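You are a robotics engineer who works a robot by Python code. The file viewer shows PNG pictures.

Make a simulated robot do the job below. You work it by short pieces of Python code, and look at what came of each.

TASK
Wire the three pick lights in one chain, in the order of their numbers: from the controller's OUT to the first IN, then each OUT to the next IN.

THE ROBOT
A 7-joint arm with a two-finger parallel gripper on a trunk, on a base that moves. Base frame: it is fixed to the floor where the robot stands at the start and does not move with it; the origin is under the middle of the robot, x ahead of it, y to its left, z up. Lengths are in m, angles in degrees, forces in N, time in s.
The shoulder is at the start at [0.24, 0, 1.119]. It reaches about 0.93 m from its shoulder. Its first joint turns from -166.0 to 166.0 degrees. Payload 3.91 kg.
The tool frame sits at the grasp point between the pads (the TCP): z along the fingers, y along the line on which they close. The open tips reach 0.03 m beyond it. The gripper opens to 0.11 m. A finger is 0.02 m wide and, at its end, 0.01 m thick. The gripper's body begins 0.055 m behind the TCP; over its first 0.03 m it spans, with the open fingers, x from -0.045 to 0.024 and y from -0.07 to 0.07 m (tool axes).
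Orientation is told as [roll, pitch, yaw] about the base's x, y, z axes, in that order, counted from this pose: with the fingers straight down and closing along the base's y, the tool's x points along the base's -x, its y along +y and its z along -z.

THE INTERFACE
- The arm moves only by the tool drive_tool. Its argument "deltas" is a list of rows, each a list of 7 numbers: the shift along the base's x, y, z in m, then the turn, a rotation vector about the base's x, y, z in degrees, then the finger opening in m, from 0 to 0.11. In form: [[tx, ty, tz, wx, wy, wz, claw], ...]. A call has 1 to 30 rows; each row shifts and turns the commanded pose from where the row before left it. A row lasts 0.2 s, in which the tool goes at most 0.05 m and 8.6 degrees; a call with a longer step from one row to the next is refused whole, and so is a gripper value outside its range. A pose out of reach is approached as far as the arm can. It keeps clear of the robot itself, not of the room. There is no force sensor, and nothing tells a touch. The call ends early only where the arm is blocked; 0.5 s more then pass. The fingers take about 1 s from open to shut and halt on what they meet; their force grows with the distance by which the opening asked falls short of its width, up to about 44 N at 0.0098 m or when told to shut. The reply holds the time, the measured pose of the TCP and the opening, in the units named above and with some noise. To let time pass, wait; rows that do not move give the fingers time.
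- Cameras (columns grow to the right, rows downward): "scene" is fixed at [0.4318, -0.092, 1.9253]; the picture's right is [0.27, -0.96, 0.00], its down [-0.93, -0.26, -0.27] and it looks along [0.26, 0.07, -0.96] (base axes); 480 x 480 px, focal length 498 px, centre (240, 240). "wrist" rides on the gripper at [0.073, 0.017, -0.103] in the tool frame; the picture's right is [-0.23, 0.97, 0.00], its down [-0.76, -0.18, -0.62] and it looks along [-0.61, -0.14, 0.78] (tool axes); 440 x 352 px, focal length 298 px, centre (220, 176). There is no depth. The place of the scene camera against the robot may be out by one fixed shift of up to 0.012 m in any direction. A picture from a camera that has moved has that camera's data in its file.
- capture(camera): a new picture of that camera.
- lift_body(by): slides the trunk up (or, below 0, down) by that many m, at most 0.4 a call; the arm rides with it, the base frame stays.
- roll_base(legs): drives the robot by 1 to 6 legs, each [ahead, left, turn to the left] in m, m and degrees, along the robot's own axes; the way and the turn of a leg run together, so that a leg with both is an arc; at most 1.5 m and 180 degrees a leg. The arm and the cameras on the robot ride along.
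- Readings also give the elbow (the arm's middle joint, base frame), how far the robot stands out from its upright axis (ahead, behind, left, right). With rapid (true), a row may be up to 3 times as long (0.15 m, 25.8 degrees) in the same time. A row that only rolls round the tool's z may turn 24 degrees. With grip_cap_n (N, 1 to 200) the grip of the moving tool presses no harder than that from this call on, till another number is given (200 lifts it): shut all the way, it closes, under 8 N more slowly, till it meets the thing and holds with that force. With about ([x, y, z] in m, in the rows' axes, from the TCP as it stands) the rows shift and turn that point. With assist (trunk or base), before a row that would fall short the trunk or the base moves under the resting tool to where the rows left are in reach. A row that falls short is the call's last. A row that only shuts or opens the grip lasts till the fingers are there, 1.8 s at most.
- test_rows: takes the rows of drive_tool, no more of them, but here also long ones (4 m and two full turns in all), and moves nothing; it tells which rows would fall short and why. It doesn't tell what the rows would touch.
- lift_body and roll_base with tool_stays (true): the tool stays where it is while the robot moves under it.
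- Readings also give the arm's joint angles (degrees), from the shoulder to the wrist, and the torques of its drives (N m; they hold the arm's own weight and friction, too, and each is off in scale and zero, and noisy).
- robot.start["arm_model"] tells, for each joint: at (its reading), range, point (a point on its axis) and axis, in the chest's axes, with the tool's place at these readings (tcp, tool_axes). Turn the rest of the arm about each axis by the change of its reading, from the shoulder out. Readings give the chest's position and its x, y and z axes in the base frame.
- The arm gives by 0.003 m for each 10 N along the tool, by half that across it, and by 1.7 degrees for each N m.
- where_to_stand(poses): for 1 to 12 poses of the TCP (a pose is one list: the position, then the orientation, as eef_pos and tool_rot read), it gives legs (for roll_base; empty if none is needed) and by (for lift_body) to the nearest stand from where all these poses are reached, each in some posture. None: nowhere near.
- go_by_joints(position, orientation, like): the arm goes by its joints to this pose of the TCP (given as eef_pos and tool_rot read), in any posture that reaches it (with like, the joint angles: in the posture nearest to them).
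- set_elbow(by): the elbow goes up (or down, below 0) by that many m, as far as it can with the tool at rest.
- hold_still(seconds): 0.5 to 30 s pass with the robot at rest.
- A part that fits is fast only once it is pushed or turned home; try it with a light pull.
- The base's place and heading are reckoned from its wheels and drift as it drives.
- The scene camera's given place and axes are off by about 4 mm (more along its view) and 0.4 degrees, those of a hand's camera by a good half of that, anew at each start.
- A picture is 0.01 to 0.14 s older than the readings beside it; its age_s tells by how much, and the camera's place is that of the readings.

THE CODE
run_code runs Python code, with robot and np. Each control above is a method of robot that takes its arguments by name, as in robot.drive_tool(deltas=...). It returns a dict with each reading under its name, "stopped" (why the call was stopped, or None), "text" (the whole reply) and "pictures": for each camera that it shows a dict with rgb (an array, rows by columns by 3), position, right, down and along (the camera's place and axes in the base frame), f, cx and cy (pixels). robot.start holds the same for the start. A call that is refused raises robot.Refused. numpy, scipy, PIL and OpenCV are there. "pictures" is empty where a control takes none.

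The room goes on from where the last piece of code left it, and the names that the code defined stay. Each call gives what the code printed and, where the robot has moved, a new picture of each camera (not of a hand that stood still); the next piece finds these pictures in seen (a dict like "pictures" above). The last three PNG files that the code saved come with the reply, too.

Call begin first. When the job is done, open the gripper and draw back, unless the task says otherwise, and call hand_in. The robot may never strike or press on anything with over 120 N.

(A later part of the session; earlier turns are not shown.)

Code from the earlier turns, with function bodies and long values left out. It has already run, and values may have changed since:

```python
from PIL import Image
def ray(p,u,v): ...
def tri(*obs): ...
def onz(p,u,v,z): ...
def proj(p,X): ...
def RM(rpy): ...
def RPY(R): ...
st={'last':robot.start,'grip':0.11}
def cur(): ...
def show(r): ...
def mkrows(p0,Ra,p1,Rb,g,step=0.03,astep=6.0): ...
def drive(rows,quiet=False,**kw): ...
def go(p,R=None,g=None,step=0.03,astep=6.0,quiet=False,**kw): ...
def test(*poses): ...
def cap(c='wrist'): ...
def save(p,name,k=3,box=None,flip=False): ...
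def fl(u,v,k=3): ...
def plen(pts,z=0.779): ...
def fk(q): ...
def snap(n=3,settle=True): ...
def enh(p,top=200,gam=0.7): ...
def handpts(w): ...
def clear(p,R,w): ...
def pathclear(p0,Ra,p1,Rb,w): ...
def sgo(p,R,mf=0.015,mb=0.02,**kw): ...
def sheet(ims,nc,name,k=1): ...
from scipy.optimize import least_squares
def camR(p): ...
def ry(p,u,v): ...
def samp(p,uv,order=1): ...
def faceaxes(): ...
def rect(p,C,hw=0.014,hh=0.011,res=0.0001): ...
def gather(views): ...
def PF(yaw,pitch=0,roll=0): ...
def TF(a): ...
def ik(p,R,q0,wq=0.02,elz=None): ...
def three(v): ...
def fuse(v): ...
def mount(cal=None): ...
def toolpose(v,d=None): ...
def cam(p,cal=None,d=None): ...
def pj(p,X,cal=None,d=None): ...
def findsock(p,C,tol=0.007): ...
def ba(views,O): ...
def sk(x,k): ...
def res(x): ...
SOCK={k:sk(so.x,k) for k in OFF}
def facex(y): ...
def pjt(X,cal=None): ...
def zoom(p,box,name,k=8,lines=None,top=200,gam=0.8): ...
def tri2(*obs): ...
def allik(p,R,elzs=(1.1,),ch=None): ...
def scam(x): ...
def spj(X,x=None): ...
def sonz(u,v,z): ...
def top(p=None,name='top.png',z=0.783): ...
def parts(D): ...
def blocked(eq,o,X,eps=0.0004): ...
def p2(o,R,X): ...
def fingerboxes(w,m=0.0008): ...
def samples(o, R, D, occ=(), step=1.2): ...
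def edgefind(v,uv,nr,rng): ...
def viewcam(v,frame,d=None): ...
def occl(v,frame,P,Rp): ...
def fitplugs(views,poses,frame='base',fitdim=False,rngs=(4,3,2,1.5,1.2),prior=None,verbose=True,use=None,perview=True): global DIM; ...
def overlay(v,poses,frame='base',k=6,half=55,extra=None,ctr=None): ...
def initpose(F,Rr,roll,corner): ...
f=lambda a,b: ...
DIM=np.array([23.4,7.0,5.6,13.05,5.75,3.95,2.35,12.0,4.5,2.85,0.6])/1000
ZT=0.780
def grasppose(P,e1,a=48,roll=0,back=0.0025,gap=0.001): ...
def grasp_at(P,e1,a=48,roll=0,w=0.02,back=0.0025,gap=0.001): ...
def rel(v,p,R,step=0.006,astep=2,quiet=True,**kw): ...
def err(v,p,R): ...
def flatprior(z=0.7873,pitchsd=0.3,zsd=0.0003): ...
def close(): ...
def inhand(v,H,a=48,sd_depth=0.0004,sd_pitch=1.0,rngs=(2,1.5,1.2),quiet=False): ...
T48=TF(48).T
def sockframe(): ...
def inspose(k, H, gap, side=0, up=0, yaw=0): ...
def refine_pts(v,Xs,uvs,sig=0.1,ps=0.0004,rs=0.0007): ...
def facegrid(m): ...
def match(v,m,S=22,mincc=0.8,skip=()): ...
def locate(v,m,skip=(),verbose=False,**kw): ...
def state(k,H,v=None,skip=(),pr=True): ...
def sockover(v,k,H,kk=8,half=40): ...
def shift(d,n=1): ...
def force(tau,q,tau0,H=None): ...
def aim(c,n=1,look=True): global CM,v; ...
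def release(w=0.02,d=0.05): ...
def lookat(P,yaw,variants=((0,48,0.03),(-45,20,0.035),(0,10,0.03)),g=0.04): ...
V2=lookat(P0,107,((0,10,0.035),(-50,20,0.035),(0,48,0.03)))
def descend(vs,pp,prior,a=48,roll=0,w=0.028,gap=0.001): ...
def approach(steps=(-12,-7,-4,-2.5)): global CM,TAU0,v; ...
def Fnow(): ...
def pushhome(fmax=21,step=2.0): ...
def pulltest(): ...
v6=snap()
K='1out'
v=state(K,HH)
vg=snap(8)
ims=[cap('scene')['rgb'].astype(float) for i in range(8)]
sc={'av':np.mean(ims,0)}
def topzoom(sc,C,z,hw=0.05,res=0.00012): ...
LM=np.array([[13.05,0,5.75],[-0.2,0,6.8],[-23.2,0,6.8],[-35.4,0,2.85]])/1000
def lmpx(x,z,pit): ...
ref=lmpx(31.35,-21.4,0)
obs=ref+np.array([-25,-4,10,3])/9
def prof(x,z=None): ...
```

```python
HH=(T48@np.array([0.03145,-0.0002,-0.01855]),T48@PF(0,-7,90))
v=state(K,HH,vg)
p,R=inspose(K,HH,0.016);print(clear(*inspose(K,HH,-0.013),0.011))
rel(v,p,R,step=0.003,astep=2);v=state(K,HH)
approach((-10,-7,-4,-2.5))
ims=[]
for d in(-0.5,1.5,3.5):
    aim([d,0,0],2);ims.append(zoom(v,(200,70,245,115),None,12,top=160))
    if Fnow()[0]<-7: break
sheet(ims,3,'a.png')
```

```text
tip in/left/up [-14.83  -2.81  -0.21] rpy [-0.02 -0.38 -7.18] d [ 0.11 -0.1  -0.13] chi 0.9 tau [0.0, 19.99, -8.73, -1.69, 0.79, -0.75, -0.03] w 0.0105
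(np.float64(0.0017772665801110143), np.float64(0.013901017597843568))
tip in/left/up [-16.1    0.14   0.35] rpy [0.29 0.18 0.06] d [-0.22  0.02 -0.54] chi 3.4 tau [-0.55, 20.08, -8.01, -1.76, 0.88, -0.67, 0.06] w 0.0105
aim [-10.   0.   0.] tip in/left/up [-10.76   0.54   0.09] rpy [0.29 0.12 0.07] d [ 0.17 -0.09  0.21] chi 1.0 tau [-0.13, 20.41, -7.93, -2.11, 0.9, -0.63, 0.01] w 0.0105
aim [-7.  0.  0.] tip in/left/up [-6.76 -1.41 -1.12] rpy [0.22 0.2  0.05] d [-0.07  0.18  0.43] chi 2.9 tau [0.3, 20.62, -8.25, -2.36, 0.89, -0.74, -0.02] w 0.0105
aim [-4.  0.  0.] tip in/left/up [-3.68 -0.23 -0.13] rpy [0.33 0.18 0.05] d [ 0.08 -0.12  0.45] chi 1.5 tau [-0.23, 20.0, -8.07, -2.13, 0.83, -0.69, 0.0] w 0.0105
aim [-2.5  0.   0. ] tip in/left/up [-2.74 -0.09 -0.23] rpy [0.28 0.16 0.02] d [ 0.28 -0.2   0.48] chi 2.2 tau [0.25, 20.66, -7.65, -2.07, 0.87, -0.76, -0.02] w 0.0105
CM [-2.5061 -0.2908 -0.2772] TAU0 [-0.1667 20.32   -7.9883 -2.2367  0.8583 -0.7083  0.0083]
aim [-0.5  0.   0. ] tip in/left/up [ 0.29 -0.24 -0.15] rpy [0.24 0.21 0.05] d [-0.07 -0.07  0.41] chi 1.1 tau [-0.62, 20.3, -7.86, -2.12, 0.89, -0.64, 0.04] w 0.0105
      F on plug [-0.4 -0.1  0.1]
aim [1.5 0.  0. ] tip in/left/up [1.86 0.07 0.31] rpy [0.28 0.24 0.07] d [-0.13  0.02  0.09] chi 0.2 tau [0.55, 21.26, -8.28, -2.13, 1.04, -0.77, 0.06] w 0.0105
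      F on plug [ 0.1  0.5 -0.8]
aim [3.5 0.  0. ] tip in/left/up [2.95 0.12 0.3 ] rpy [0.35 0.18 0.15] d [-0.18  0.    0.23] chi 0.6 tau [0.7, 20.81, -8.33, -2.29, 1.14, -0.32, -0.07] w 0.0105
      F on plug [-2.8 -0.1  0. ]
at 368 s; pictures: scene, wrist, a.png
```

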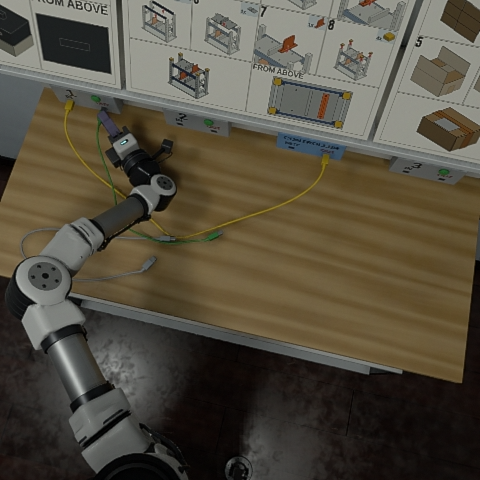

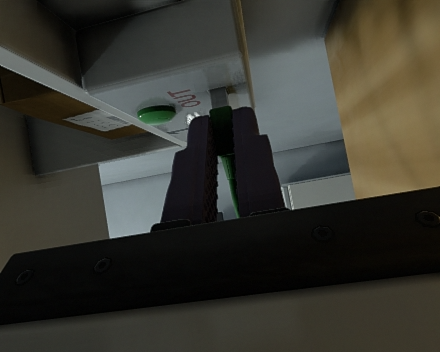

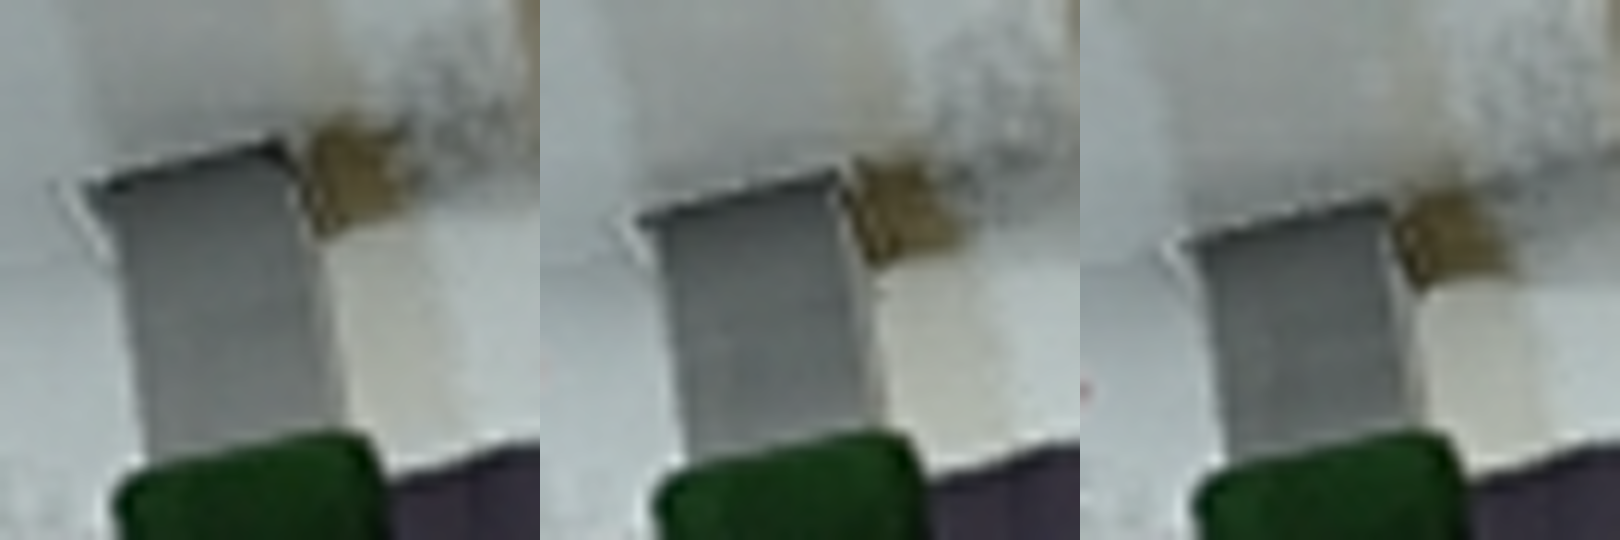

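```python
if pushhome() and v['tip'][0]>0.0118: pulltest()
```

```text
aim [ 5.5    -0.0155  0.0047] tip in/left/up [4.28 0.34 0.35] rpy [0.33 0.17 0.3 ] d [ 0.07 -0.05  0.13] chi 0.2 tau [2.05, 21.53, -8.94, -2.27, 1.37, -0.1, 0.05] w 0.0105
      F on plug [-4.4  0.3 -0.3]
aim [ 7.5     0.0256 -0.0368] tip in/left/up [6.51 0.14 0.31] rpy [0.38 0.19 0.28] d [-0.24  0.06  0.04] chi 0.4 tau [1.49, 20.76, -9.0, -1.87, 1.27, -0.2, 0.08] w 0.0105
      F on plug [-2.9  0.9 -0.2]
aim [ 9.5     0.1643 -0.0598] no match
tip in/left/up [7.25 0.22 0.29] rpy [0.31 0.18 0.43] d [0. 0. 0.] chi None tau [2.24, 21.32, -9.95, -2.39, 1.53, 0.22, 0.0] w 0.0105
      F on plug [-6.6 -0.  -0.1]
aim [11.5     0.1616 -0.0686] no match
tip in/left/up [ 8.37 -0.13 -0.18] rpy [0.33 0.2  0.54] d [0. 0. 0.] chi None tau [3.21, 22.15, -9.66, -2.24, 1.73, 0.61, 0.03] w 0.0105
      F on plug [-9.1 -0.1  0.2]
aim [13.5     0.1452 -0.035 ] no match
tip in/left/up [10.96  0.7  -0.12] rpy [0.27 0.15 0.49] d [0. 0. 0.] chi None tau [3.17, 22.07, -9.31, -2.31, 1.72, 0.57, 0.02] w 0.0105
      F on plug [-8.9 -0.2  0.2]
aim [15.5     0.121  -0.0061] no match
tip in/left/up [13.04  0.72  0.26] rpy [0.36 0.11 0.5 ] d [0. 0. 0.] chi None tau [3.44, 22.32, -9.2, -2.7, 1.63, 0.52, 0.07] w 0.0105
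      F on plug [-9.1 -0.8  0.3]
aim [17.5     0.121  -0.0061] no match
tip in/left/up [13.13  0.58 -0.06] rpy [0.32 0.13 0.77] d [0. 0. 0.] chi None tau [4.83, 22.39, -10.47, -2.28, 2.12, 1.45, 0.07] w 0.0105
      F on plug [-14.5  -0.4   0.9]
aim [19.5     0.121  -0.0061] no match
tip in/left/up [13.08  0.66 -0.5 ] rpy [0.31 0.16 0.86] d [0. 0. 0.] chi None tau [6.03, 23.15, -10.66, -3.17, 2.44, 1.91, 0.12] w 0.0105
      F on plug [-18.9  -1.8   1. ]
aim [21.5     0.121  -0.0061] no match
tip in/left/up [13.41  1.09 -0.12] rpy [0.37 0.19 0.99] d [0. 0. 0.] chi None tau [6.56, 23.79, -11.23, -3.59, 2.8, 2.6, 0.04] w 0.0105
      F on plug [-24.4  -3.2   1.5]
aim [14.4103  0.121  -0.0061] no match
tip in/left/up [13.06  0.49  0.51] rpy [0.35 0.04 0.31] d [0. 0. 0.] chi None tau [2.71, 21.75, -8.89, -2.13, 1.44, 0.25, -0.04] w 0.0105
      F on plug [-6.3  0.1  0.3]
aim [13.2103  0.121  -0.0061] no match
tip in/left/up [13.17 -0.01  0.29] rpy [0.31 0.07 0.23] d [0. 0. 0.] chi None tau [2.66, 21.26, -9.32, -2.32, 1.35, 0.01, -0.02] w 0.0105
      F on plug [-4.8  0.4 -0. ]
aim [12.0103  0.121  -0.0061] no match
tip in/left/up [12.43  0.75  0.38] rpy [0.32 0.17 0.15] d [0. 0. 0.] chi None tau [1.46, 20.34, -8.57, -1.16, 0.97, -0.58, 0.02] w 0.0105
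      F on plug [ 1.1  2.3 -0.2]
aim [10.8103  0.121  -0.0061] no match
tip in/left/up [12.79  0.54  0.6 ] rpy [0.31 0.24 0.05] d [0. 0. 0.] chi None tau [1.24, 21.12, -8.48, -1.35, 1.17, -1.05, 0.05] w 0.0105
      F on plug [ 3.2  2.9 -1.9]
aim [ 9.6103  0.121  -0.0061] no match
tip in/left/up [12.7  -0.14  0.71] rpy [ 0.17  0.29 -0.19] d [0. 0. 0.] chi None tau [-0.27, 20.63, -7.86, -0.63, 0.83, -1.61, 0.02] w 0.0105
      F on plug [ 7.9  3.9 -2.2]
depth before/after pull 13.41 12.7
aim [17.4103  0.121  -0.0061] no match
tip in/left/up [13.15  0.37 -0.04] rpy [0.29 0.05 0.69] d [0. 0. 0.] chi None tau [4.73, 21.9, -10.16, -1.42, 1.97, 1.06, 0.02] w 0.0105
      F on plug [-10.5   1.5   0.5]
aim [14.2103  0.121  -0.0061] no match
tip in/left/up [12.91  0.59  0.43] rpy [0.36 0.11 0.38] d [0. 0. 0.] chi None tau [3.43, 21.09, -9.37, -1.94, 1.54, 0.42, 0.04] w 0.0105
      F on plug [-6.7  0.9  0.4]
at 386 s; pictures: scene, wrist, a.png
```

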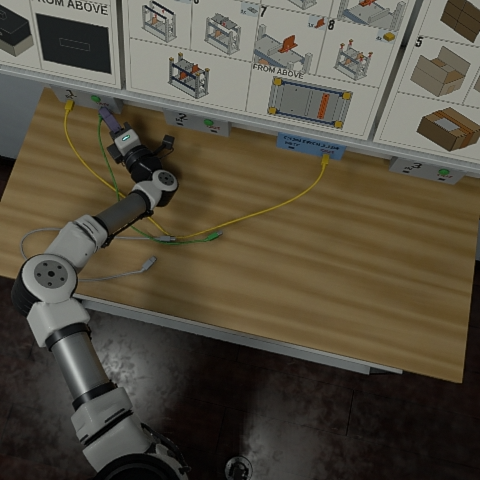

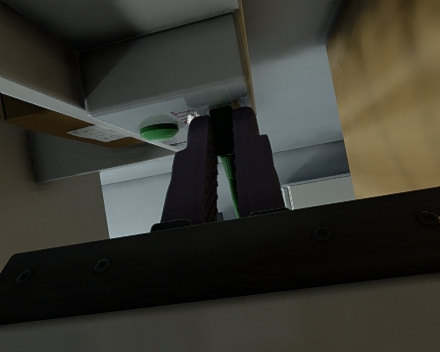

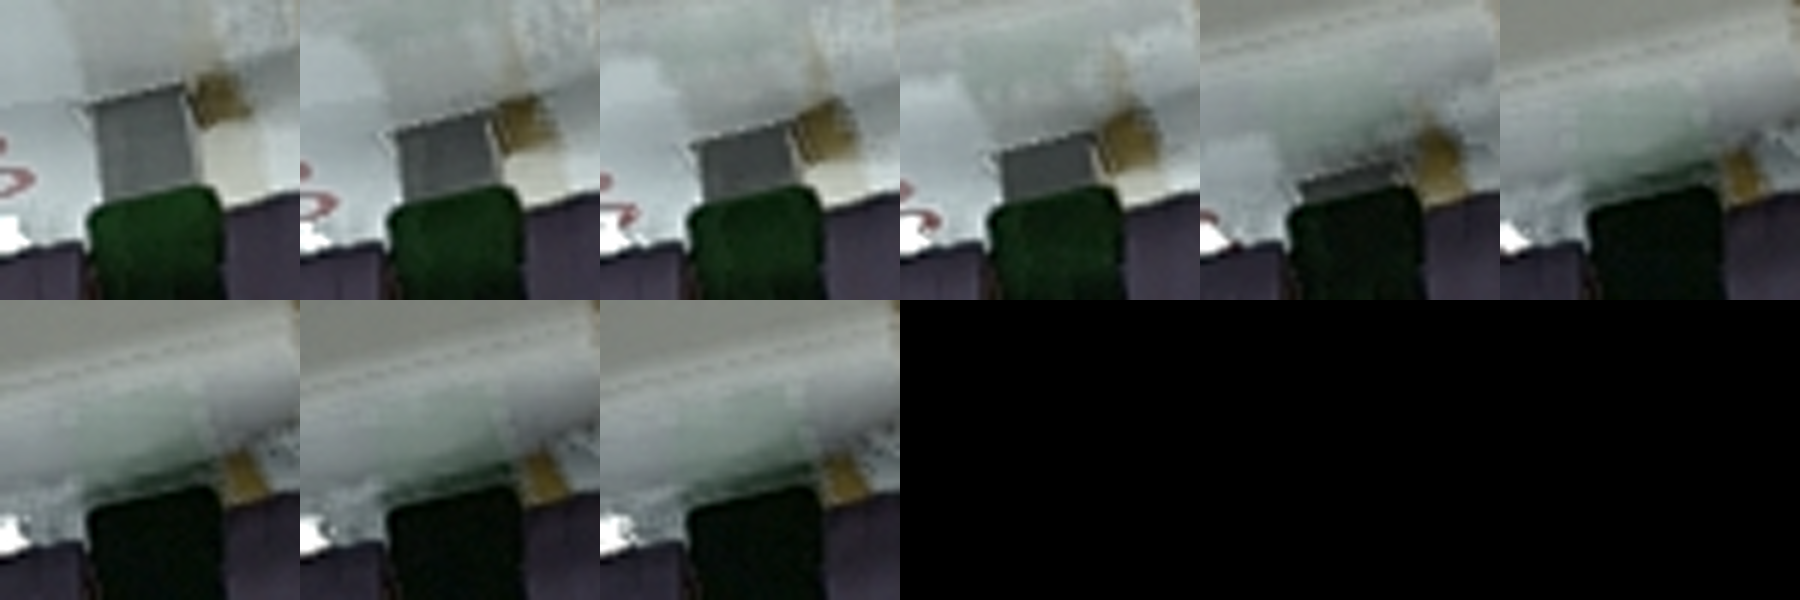

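```python
aim([12.4,0.3,0.0],2)
a,b=release(0.019)
sheet([zoom(x,(140,20,300,180),None,5,top=140) for x in(a,b)],2,'a.png')
sgo([0.83,0.30,0.97],PF(10,0,70)@TF(48),quiet=True)
sgo([0.74,0.36,0.99],PF(20,0,20)@TF(35),quiet=True)
sgo([0.66,0.45,1.02],PF(20,0,0)@TF(20))
top();save(cap('scene'),'b.png',6,box=(20,170,260,310))
```

```text
aim [12.4  0.3  0. ] no match
tip in/left/up [13.03  0.18  1.  ] rpy [0.36 0.12 0.05] d [0. 0. 0.] chi None tau [1.02, 20.69, -8.2, -1.9, 0.98, -0.5, -0.02] w 0.0105
      F on plug [-0.7  0.7  0. ]
t 390.3 pos [0.87, 0.3099, 0.8935] rot [-90.1, -0.2, 141.1] w 0.0196 stop None
   q [-53.5, 92.5, 127.2, 87.9, -0.5, -84.6, 143.1] tau [-0.28, 19.5, -8.5, -2.21, 0.83, -0.72, -0.02] elbow [0.478, 0.2722, 1.1068] chest [0.1399, -0.0003, 1.1136]
t 395.9 pos [0.6594, 0.4501, 1.0203] rot [0.4, 20.0, -159.9] w 0.0196 stop None
   q [-94.7, 93.7, 79.2, 88.8, -88.8, -81.3, 165.2] tau [0.14, 18.22, -9.87, -0.17, 0.11, 0.52, 0.01] elbow [0.2439, 0.3597, 1.1432] chest [0.1405, -0.0004, 1.1121]
at 396 s; pictures: scene, wrist, a.png, top.png, b.png
```

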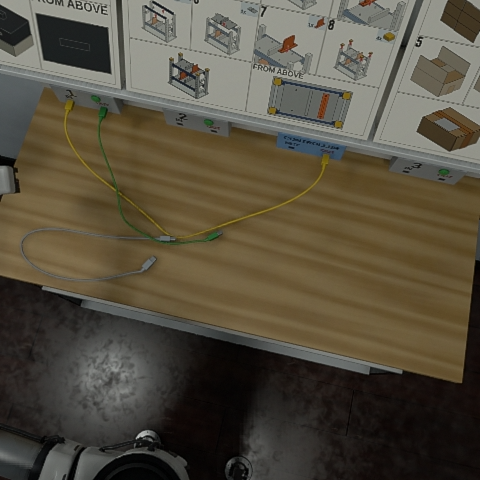

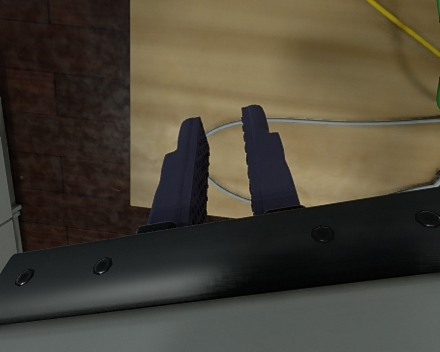

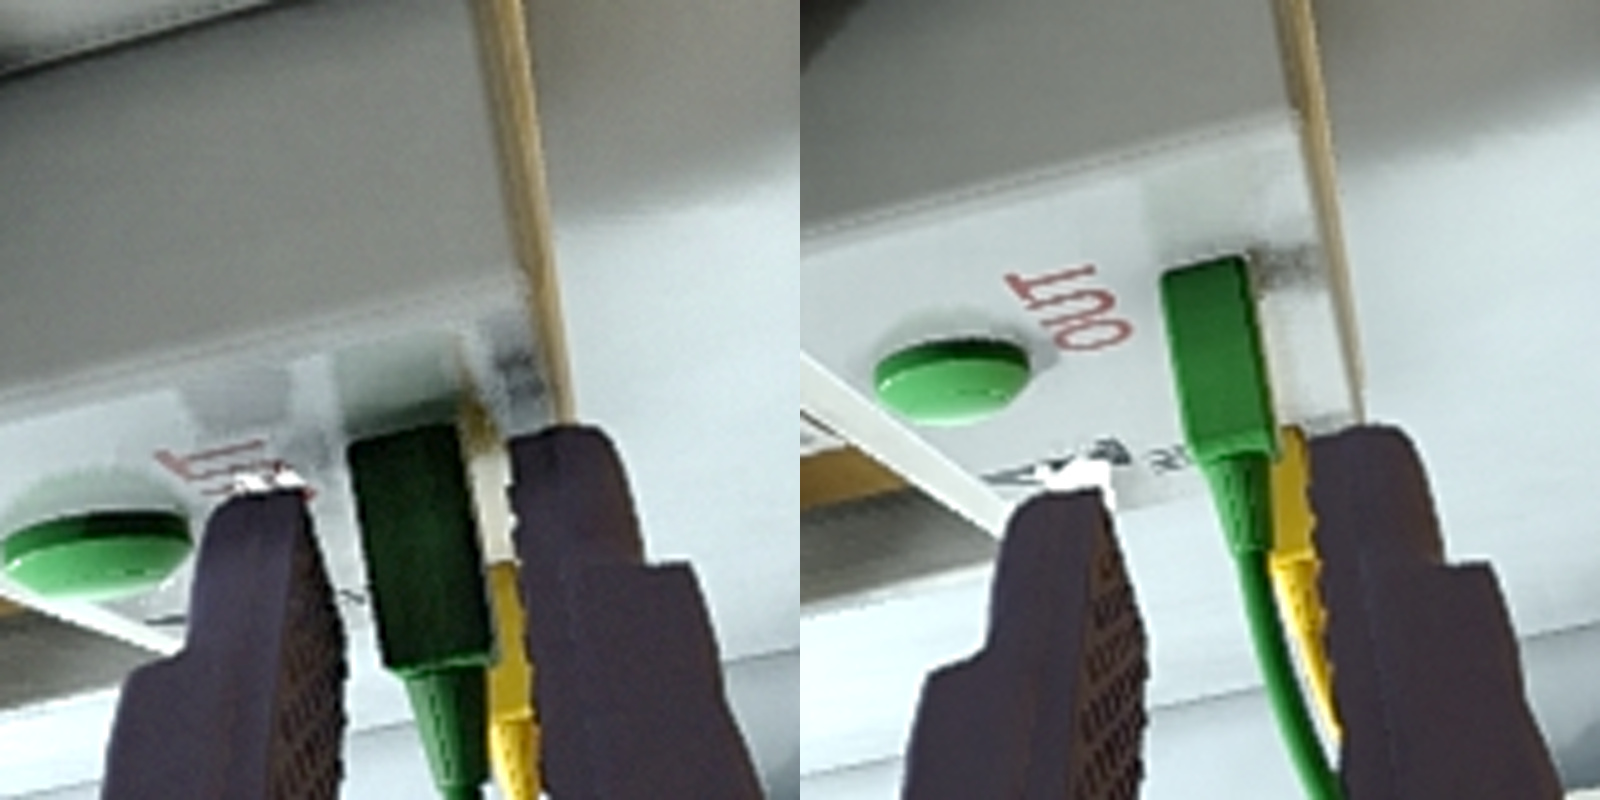

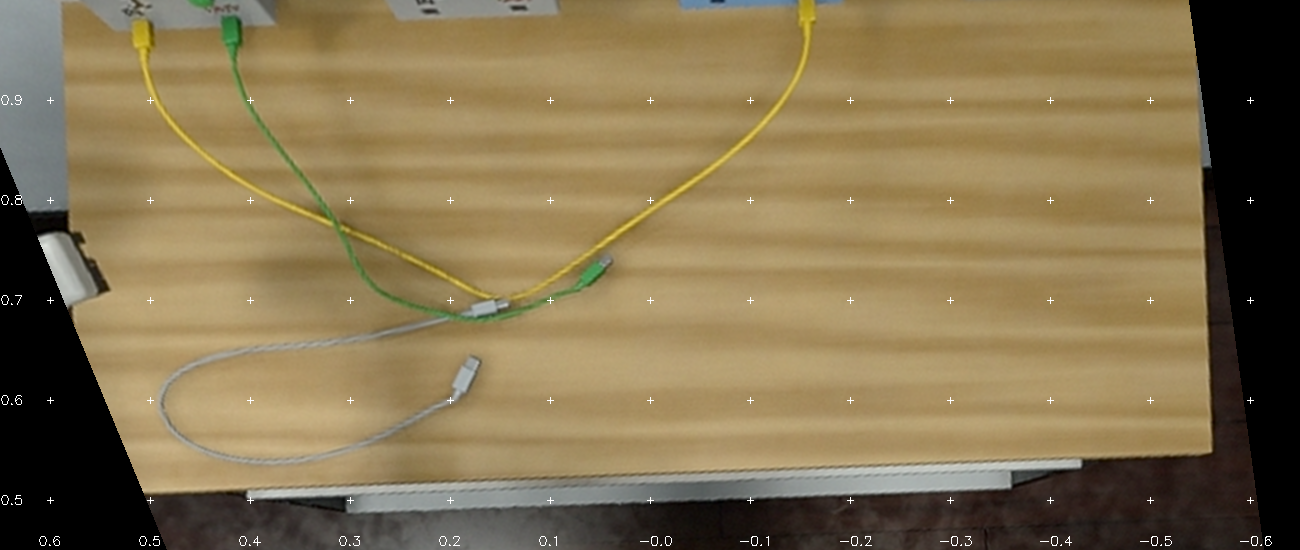

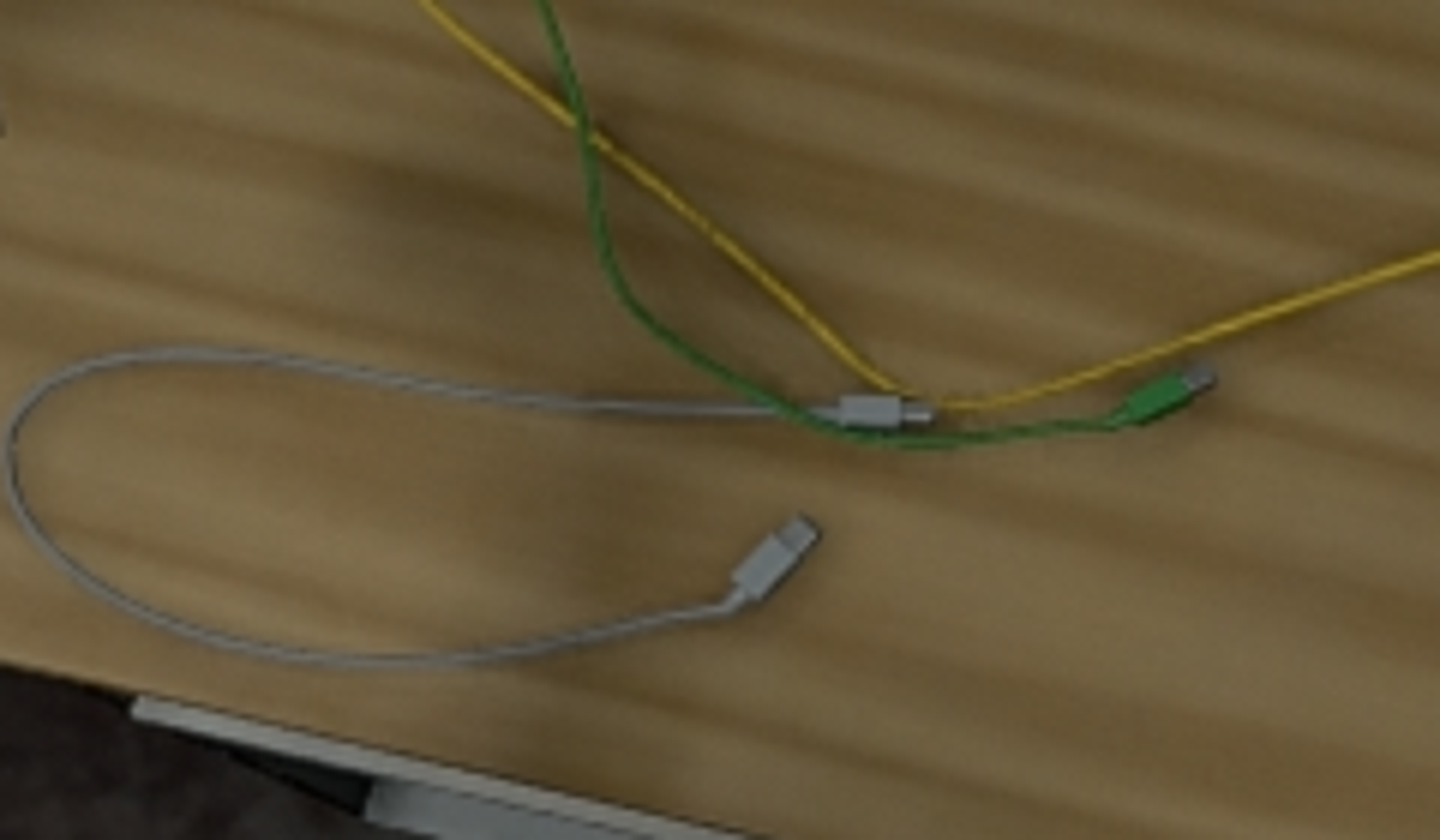

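```python
sgo([0.68,0.25,0.95],PF(90)@TF(10),quiet=True,g=0.07)
sgo([0.72,0.08,0.88],[0,0,-50],quiet=True)
sgo([0.735,0.05,0.84],[0,0,-50]);Va=snap()
sgo([0.735,0.055,0.84],[0,0,0]);Vb=snap()
sgo([0.675,0.165,0.845],[0,0,0]);Vc=snap()
sgo([0.665,0.165,0.845],[0,0,-60]);Vd=snap()
sheet([enh(x)[0:240,40:400] for x in(Va,Vb,Vc,Vd)],2,'a.png',2)
```

```text
t 401.6 pos [0.7358, 0.0504, 0.8395] rot [0.0, -0.4, -50.2] w 0.0701 stop None
   q [-57.9, 81.2, 94.4, 102.9, -80.4, -87.4, 4.6] tau [1.05, 15.88, -9.86, 0.82, -0.03, 0.07, -0.02] elbow [0.4564, 0.2801, 1.0641] chest [0.1411, -0.0006, 1.1215]
t 404.4 pos [0.7363, 0.0538, 0.84] rot [0.0, 0.3, -0.1] w 0.0701 stop None
   q [-58.3, 79.0, 91.9, 102.7, -79.1, -90.8, -44.4] tau [-0.49, 15.97, -9.88, 1.84, 0.06, 0.07, 0.11] elbow [0.4553, 0.2796, 1.0478] chest [0.1392, -0.0008, 1.1184]
t 406.5 pos [0.6724, 0.1653, 0.8443] rot [-0.1, 0.0, 0.1] w 0.0701 stop None
   q [-76.8, 79.8, 93.6, 110.3, -79.2, -90.2, -34.1] tau [-0.25, 14.8, -9.56, 2.0, -0.07, 0.01, 0.01] elbow [0.3551, 0.3395, 1.0582] chest [0.1399, -0.0009, 1.1207]
t 409.6 pos [0.6685, 0.1649, 0.8467] rot [0.2, 0.2, -59.9] w 0.0701 stop None
   q [-77.2, 83.4, 95.4, 111.6, -81.7, -87.7, 25.1] tau [0.18, 14.51, -9.38, 0.71, 0.01, 0.05, 0.02] elbow [0.3533, 0.3411, 1.0742] chest [0.1396, -0.0004, 1.1183]
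at 410 s; pictures: scene, wrist, a.png
```

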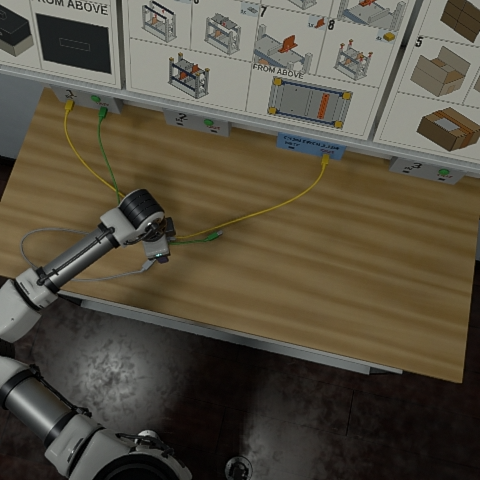

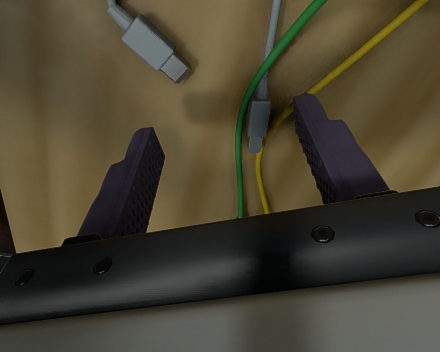

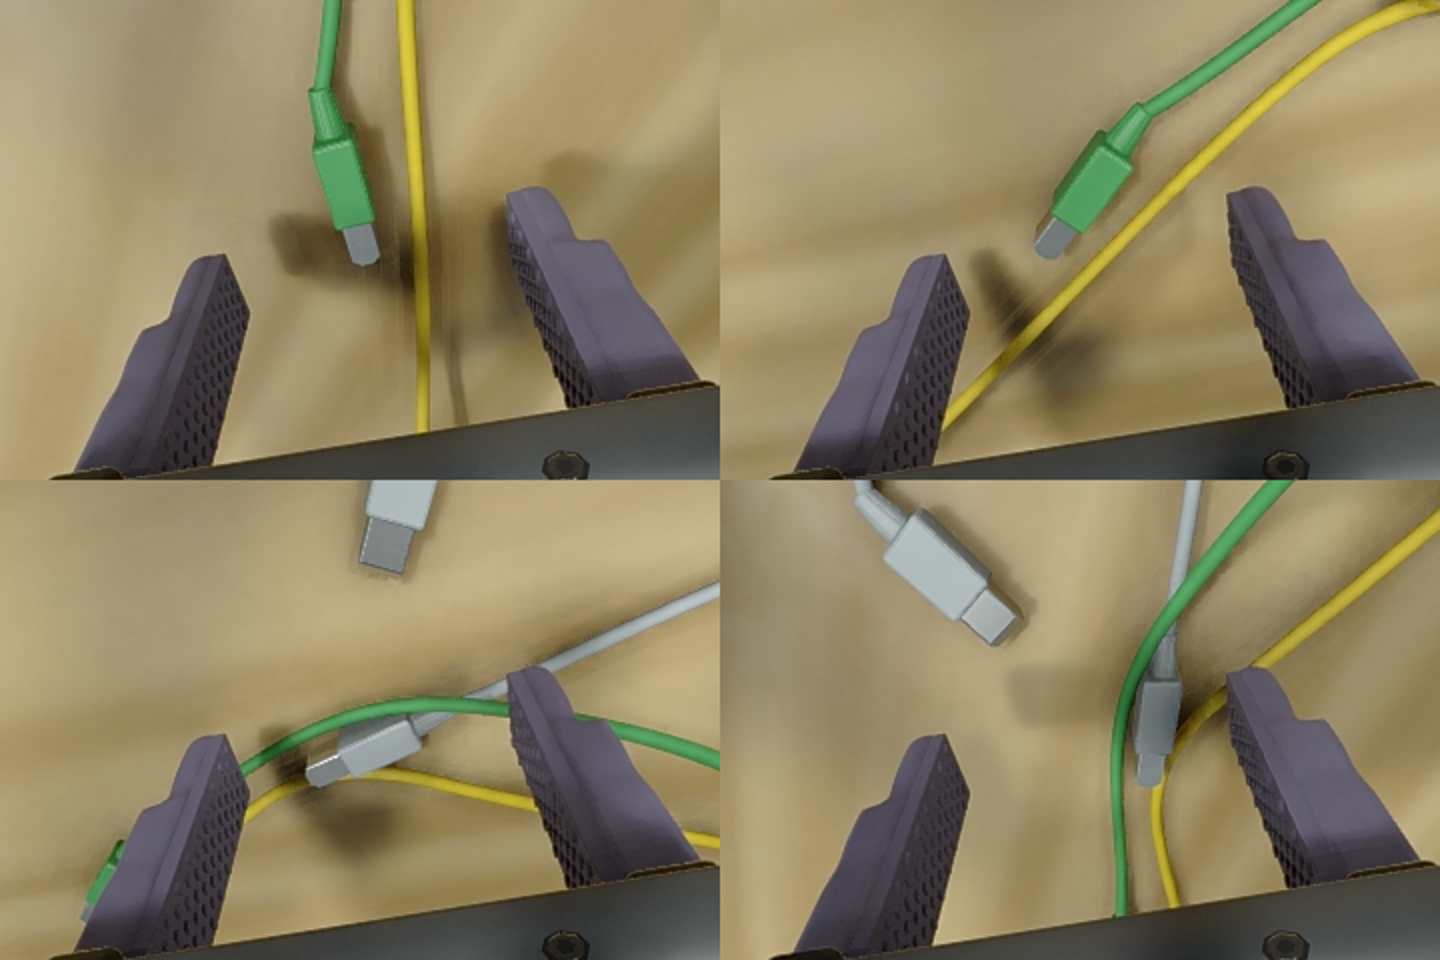

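```python
def px(i,u,v): return (40+(u-720*(i%2))/2,(v-480*(i//2))/2)
F=tri2((Va,*px(0,355,226)),(Vb,*px(1,1070,226)));Rr=tri2((Va,*px(0,333,146)),(Vb,*px(1,1114,156)));print(F,Rr)
e=F[0]-Rr[0];yaw=np.degrees(np.arctan2(e[1],e[0]));print(yaw)
pp=fitplugs([Va,Vb],[(F[0]-[0,0,0.007],PF(yaw,0,90))],prior=flatprior(pitchsd=2,zsd=0.001))
print(tri2((Va,*px(0,414,200)),(Vb,*px(1,1150,224))))
sheet([overlay(x,pp,k=6) for x in (Va,Vb)],2,'a.png')
```

```text
(array([0.7325, 0.0495, 0.795 ]), [0.14, 0.14]) (array([0.7183, 0.0649, 0.7893]), [0.03, 0.03])
-47.309551713207846
P [733.0049  48.5033 786.9132] rpy [ 90.5  -0.2 -48.2] sd [0.35 0.35 0.62] [0.66 0.58 0.17]
cost 15.5 n 30.0
(array([0.7362, 0.0693, 0.805 ]), [4.06, 4.06])
at 410 s; pictures: a.png
```

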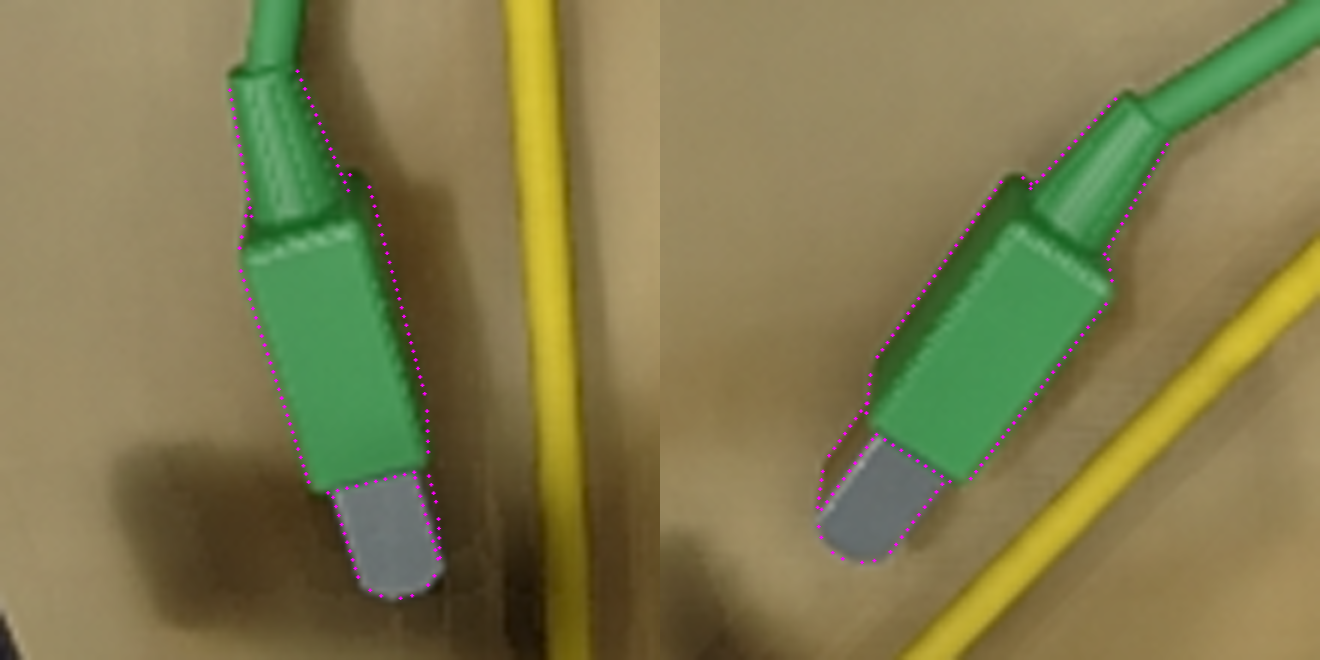

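```python
P,Rp=pp[0];c=P-Rp[:,0]*0.013
lft=np.array([-Rp[1,0],Rp[0,0],0])
tgt=np.array([c[0],c[1],ZT+0.03+0.004])-lft*0.0007
st['grip']=0.0175
sgo([tgt[0],tgt[1],0.84],[0,0,-48.2],quiet=True);v=snap();pp=fitplugs([Va,Vb,v],pp,prior=flatprior(pitchsd=2,zsd=0.001))
rel(v,tgt+[0,0,0.011],RM([0,0,-48.2]));v=snap();pp=fitplugs([Va,Vb,v],pp,prior=flatprior(pitchsd=2,zsd=0.001));err(v,tgt,RM([0,0,-48.2]))
a=v
tp,tR=toolpose(v);drive([[*map(float,(tgt-tp)/3),0,0,0,st['grip']]]*3);b=snap()
sheet([zoom(x,(150,20,300,170),None,5) for x in(a,b)],2,'a.png')
```

```text
P [733.1509  48.5912 786.9538] rpy [ 90.7  -0.  -48.2] sd [0.29 0.31 0.54] [0.55 0.5  0.14]
cost 23.4 n 48.6
P [733.0441  48.6952 787.2462] rpy [ 90.9  -0.2 -48.2] sd [0.28 0.3  0.51] [0.55 0.49 0.14]
cost 25.3 n 51.2
err mm [ 0.1   0.9  12.32] deg [ 0.18 -0.22 -0.32]
t 414.5 pos [0.7246, 0.0569, 0.8137] rot [0.4, -0.1, -48.5] w 0.0177 stop None
   q [-60.0, 79.9, 96.7, 104.6, -78.2, -86.1, 2.9] tau [0.39, 14.64, -9.56, 1.41, 0.11, -0.15, 0.0] elbow [0.4474, 0.2883, 1.0496] chest [0.1401, 0.0013, 1.1172]
at 415 s; pictures: scene, wrist, a.png
```

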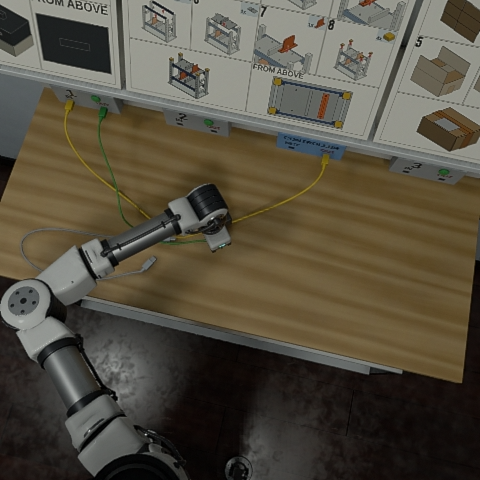

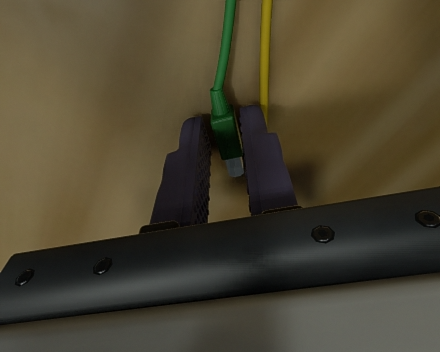

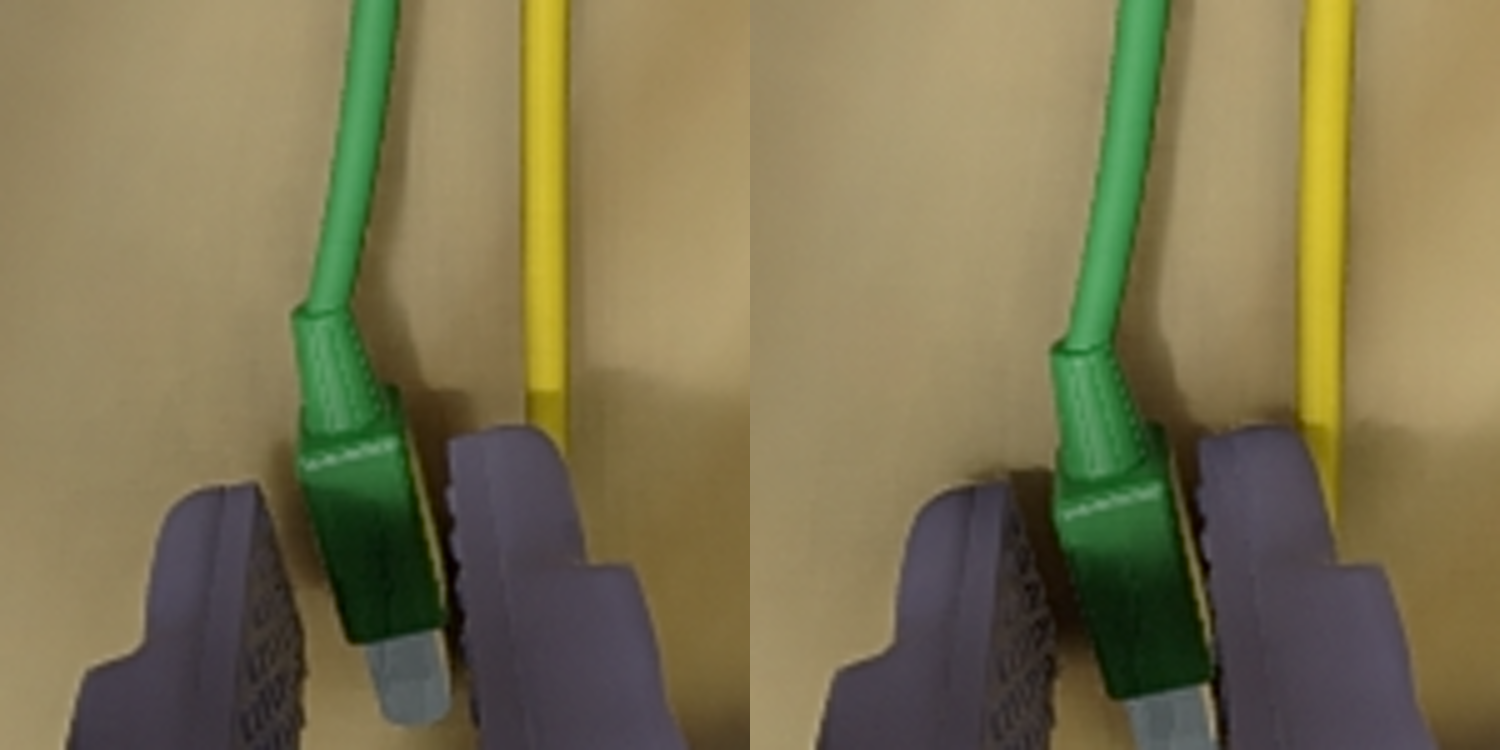

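```python
close();drive([[0,0,0.012,0,0,0,0.0]]*3,quiet=True)
sgo([0.77,0.10,0.855],[0,0,-20],step=0.012,astep=3,quiet=True)
sgo([0.805,0.145,0.84],[0,0,10],step=0.012,astep=3,quiet=True)
a=snap(1)
sgo([0.805,0.145,0.8145],[0,0,10],mf=0.002,step=0.008)
b=snap(1)
st['grip']=0.024;drive([[0,0,0,0,0,0,0.024]],quiet=True)
sgo([0.805,0.145,0.845],[0,0,10],mf=0.002,step=0.01,quiet=True)
c=snap()
sheet([enh(x)[0:240,80:360] for x in(a,b,c)],3,'a.png',2)
```

```text
t 416.9 pos [0.7244, 0.0573, 0.8137] rot [0.1, 0.1, -48.5] w 0.0104 stop None
   q [-59.9, 79.8, 96.6, 104.4, -78.5, -86.4, 3.1] tau [0.06, 14.49, -8.59, 1.97, -0.24, -0.21, 0.1] elbow [0.4477, 0.2889, 1.0479] chest [0.1401, 0.0013, 1.1172]
t 424.8 pos [0.8045, 0.1449, 0.8153] rot [0.2, 0.2, 10.2] w 0.0104 stop None
   q [-55.6, 78.2, 91.3, 81.0, -78.6, -87.2, -35.9] tau [-0.02, 18.27, -9.15, 2.09, 0.03, 0.04, 0.0] elbow [0.4695, 0.2717, 1.0472] chest [0.1413, 0.0007, 1.1201]
at 428 s; pictures: scene, wrist, a.png
```

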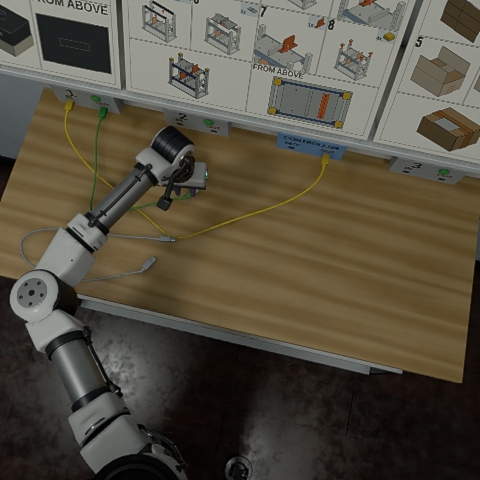

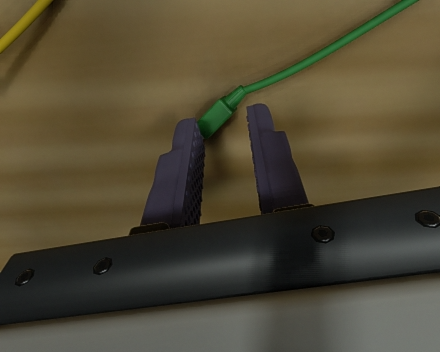

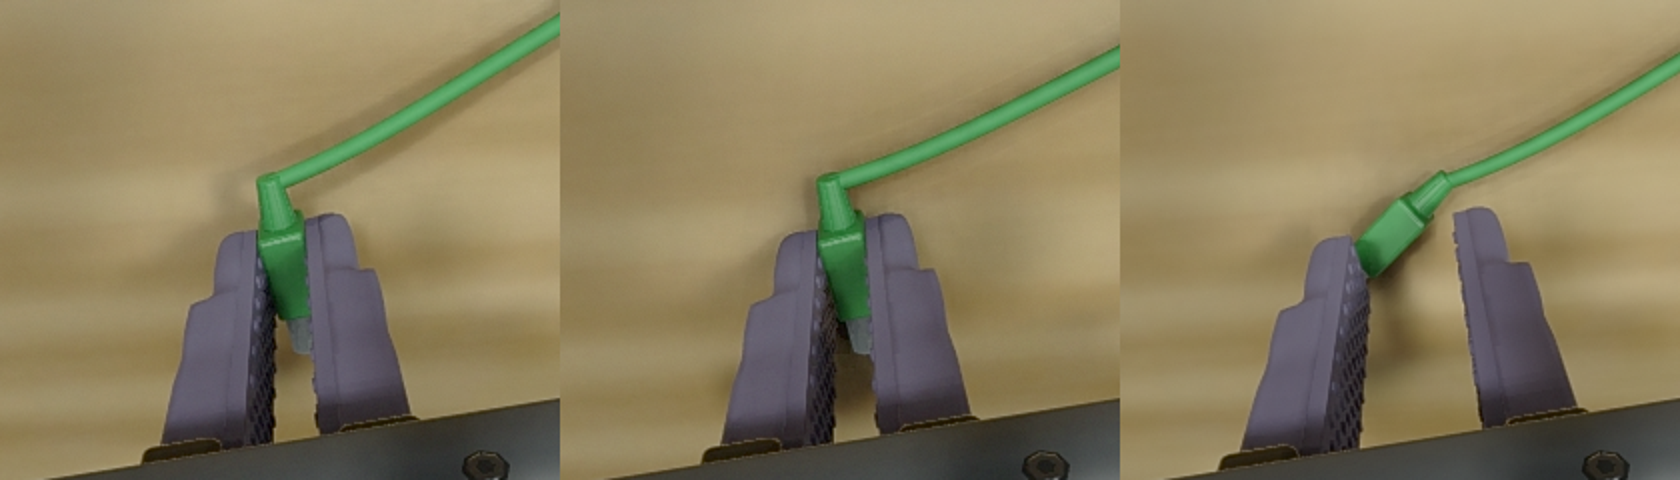

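```python
st['grip']=0.06
sgo([0.795,0.14,0.84],[0,0,-40],quiet=True);Va=snap()
sgo([0.795,0.14,0.84],[0,0,20],quiet=True);Vb=snap()
def autoinit(views,P0,yaw0,rolls=(90,),dyaw=(-15,0,15),dxy=0.006):
    best=[]
    for ro in rolls:
        z=ZT+0.007*abs(np.sin(np.radians(ro)))+0.0056*abs(np.cos(np.radians(ro)))
        def sc(x):
            P=np.array([x[0],x[1],z]);R=PF(x[2],0,ro);V=np.vstack(parts(DIM));t=0;n=0
            for v in views:
                o,Rc=cam(v);ol,Rl=R.T@(o-P),R.T@Rc
                if 'S_' not in loc or id(v) not in loc['S_']: loc.setdefault('S_',{})[id(v)]=samples(ol,Rl,DIM,())
                S=loc['S_'][id(v)];i,j,tt=S[:,0].astype(int),S[:,1].astype(int),S[:,2:3];a,b=p2(ol,Rl,V[i]),p2(ol,Rl,V[j]);uv=a+tt*(b-a)
                e=b-a;nr=np.c_[-e[:,1],e[:,0]]/np.linalg.norm(e,axis=1)[:,None]
                t+=np.minimum(np.linalg.norm(samp(v,uv+1.3*nr)-samp(v,uv-1.3*nr),axis=1),45).mean()
            return t
        loc={};c=[]
        sc([P0[0],P0[1],yaw0])
        for dx in np.arange(-dxy,dxy+1e-9,0.0012):
            for dy in np.arange(-dxy,dxy+1e-9,0.0012):
                for w in np.arange(dyaw[0],dyaw[-1]+1,4): x=[P0[0]+dx,P0[1]+dy,yaw0+w];c.append((sc(x),x))
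        s_,x=max(c,key=lambda t:t[0]);best.append((s_,np.array([x[0],x[1],z]),PF(x[2],0,ro),ro))
    print([(round(b[0],1),b[3]) for b in best]);b=max(best,key=lambda t:t[0]);return [(b[1],b[2])]
def onplane(v,u,w,z):
    o,d=ry(v,u,w);return o+d*(z-o[2])/d[2]
sheet([enh(x)[0:240,80:360] for x in(Va,Vb)],2,'a.png',3)
```

```text
at 433 s; pictures: scene, wrist, a.png
```

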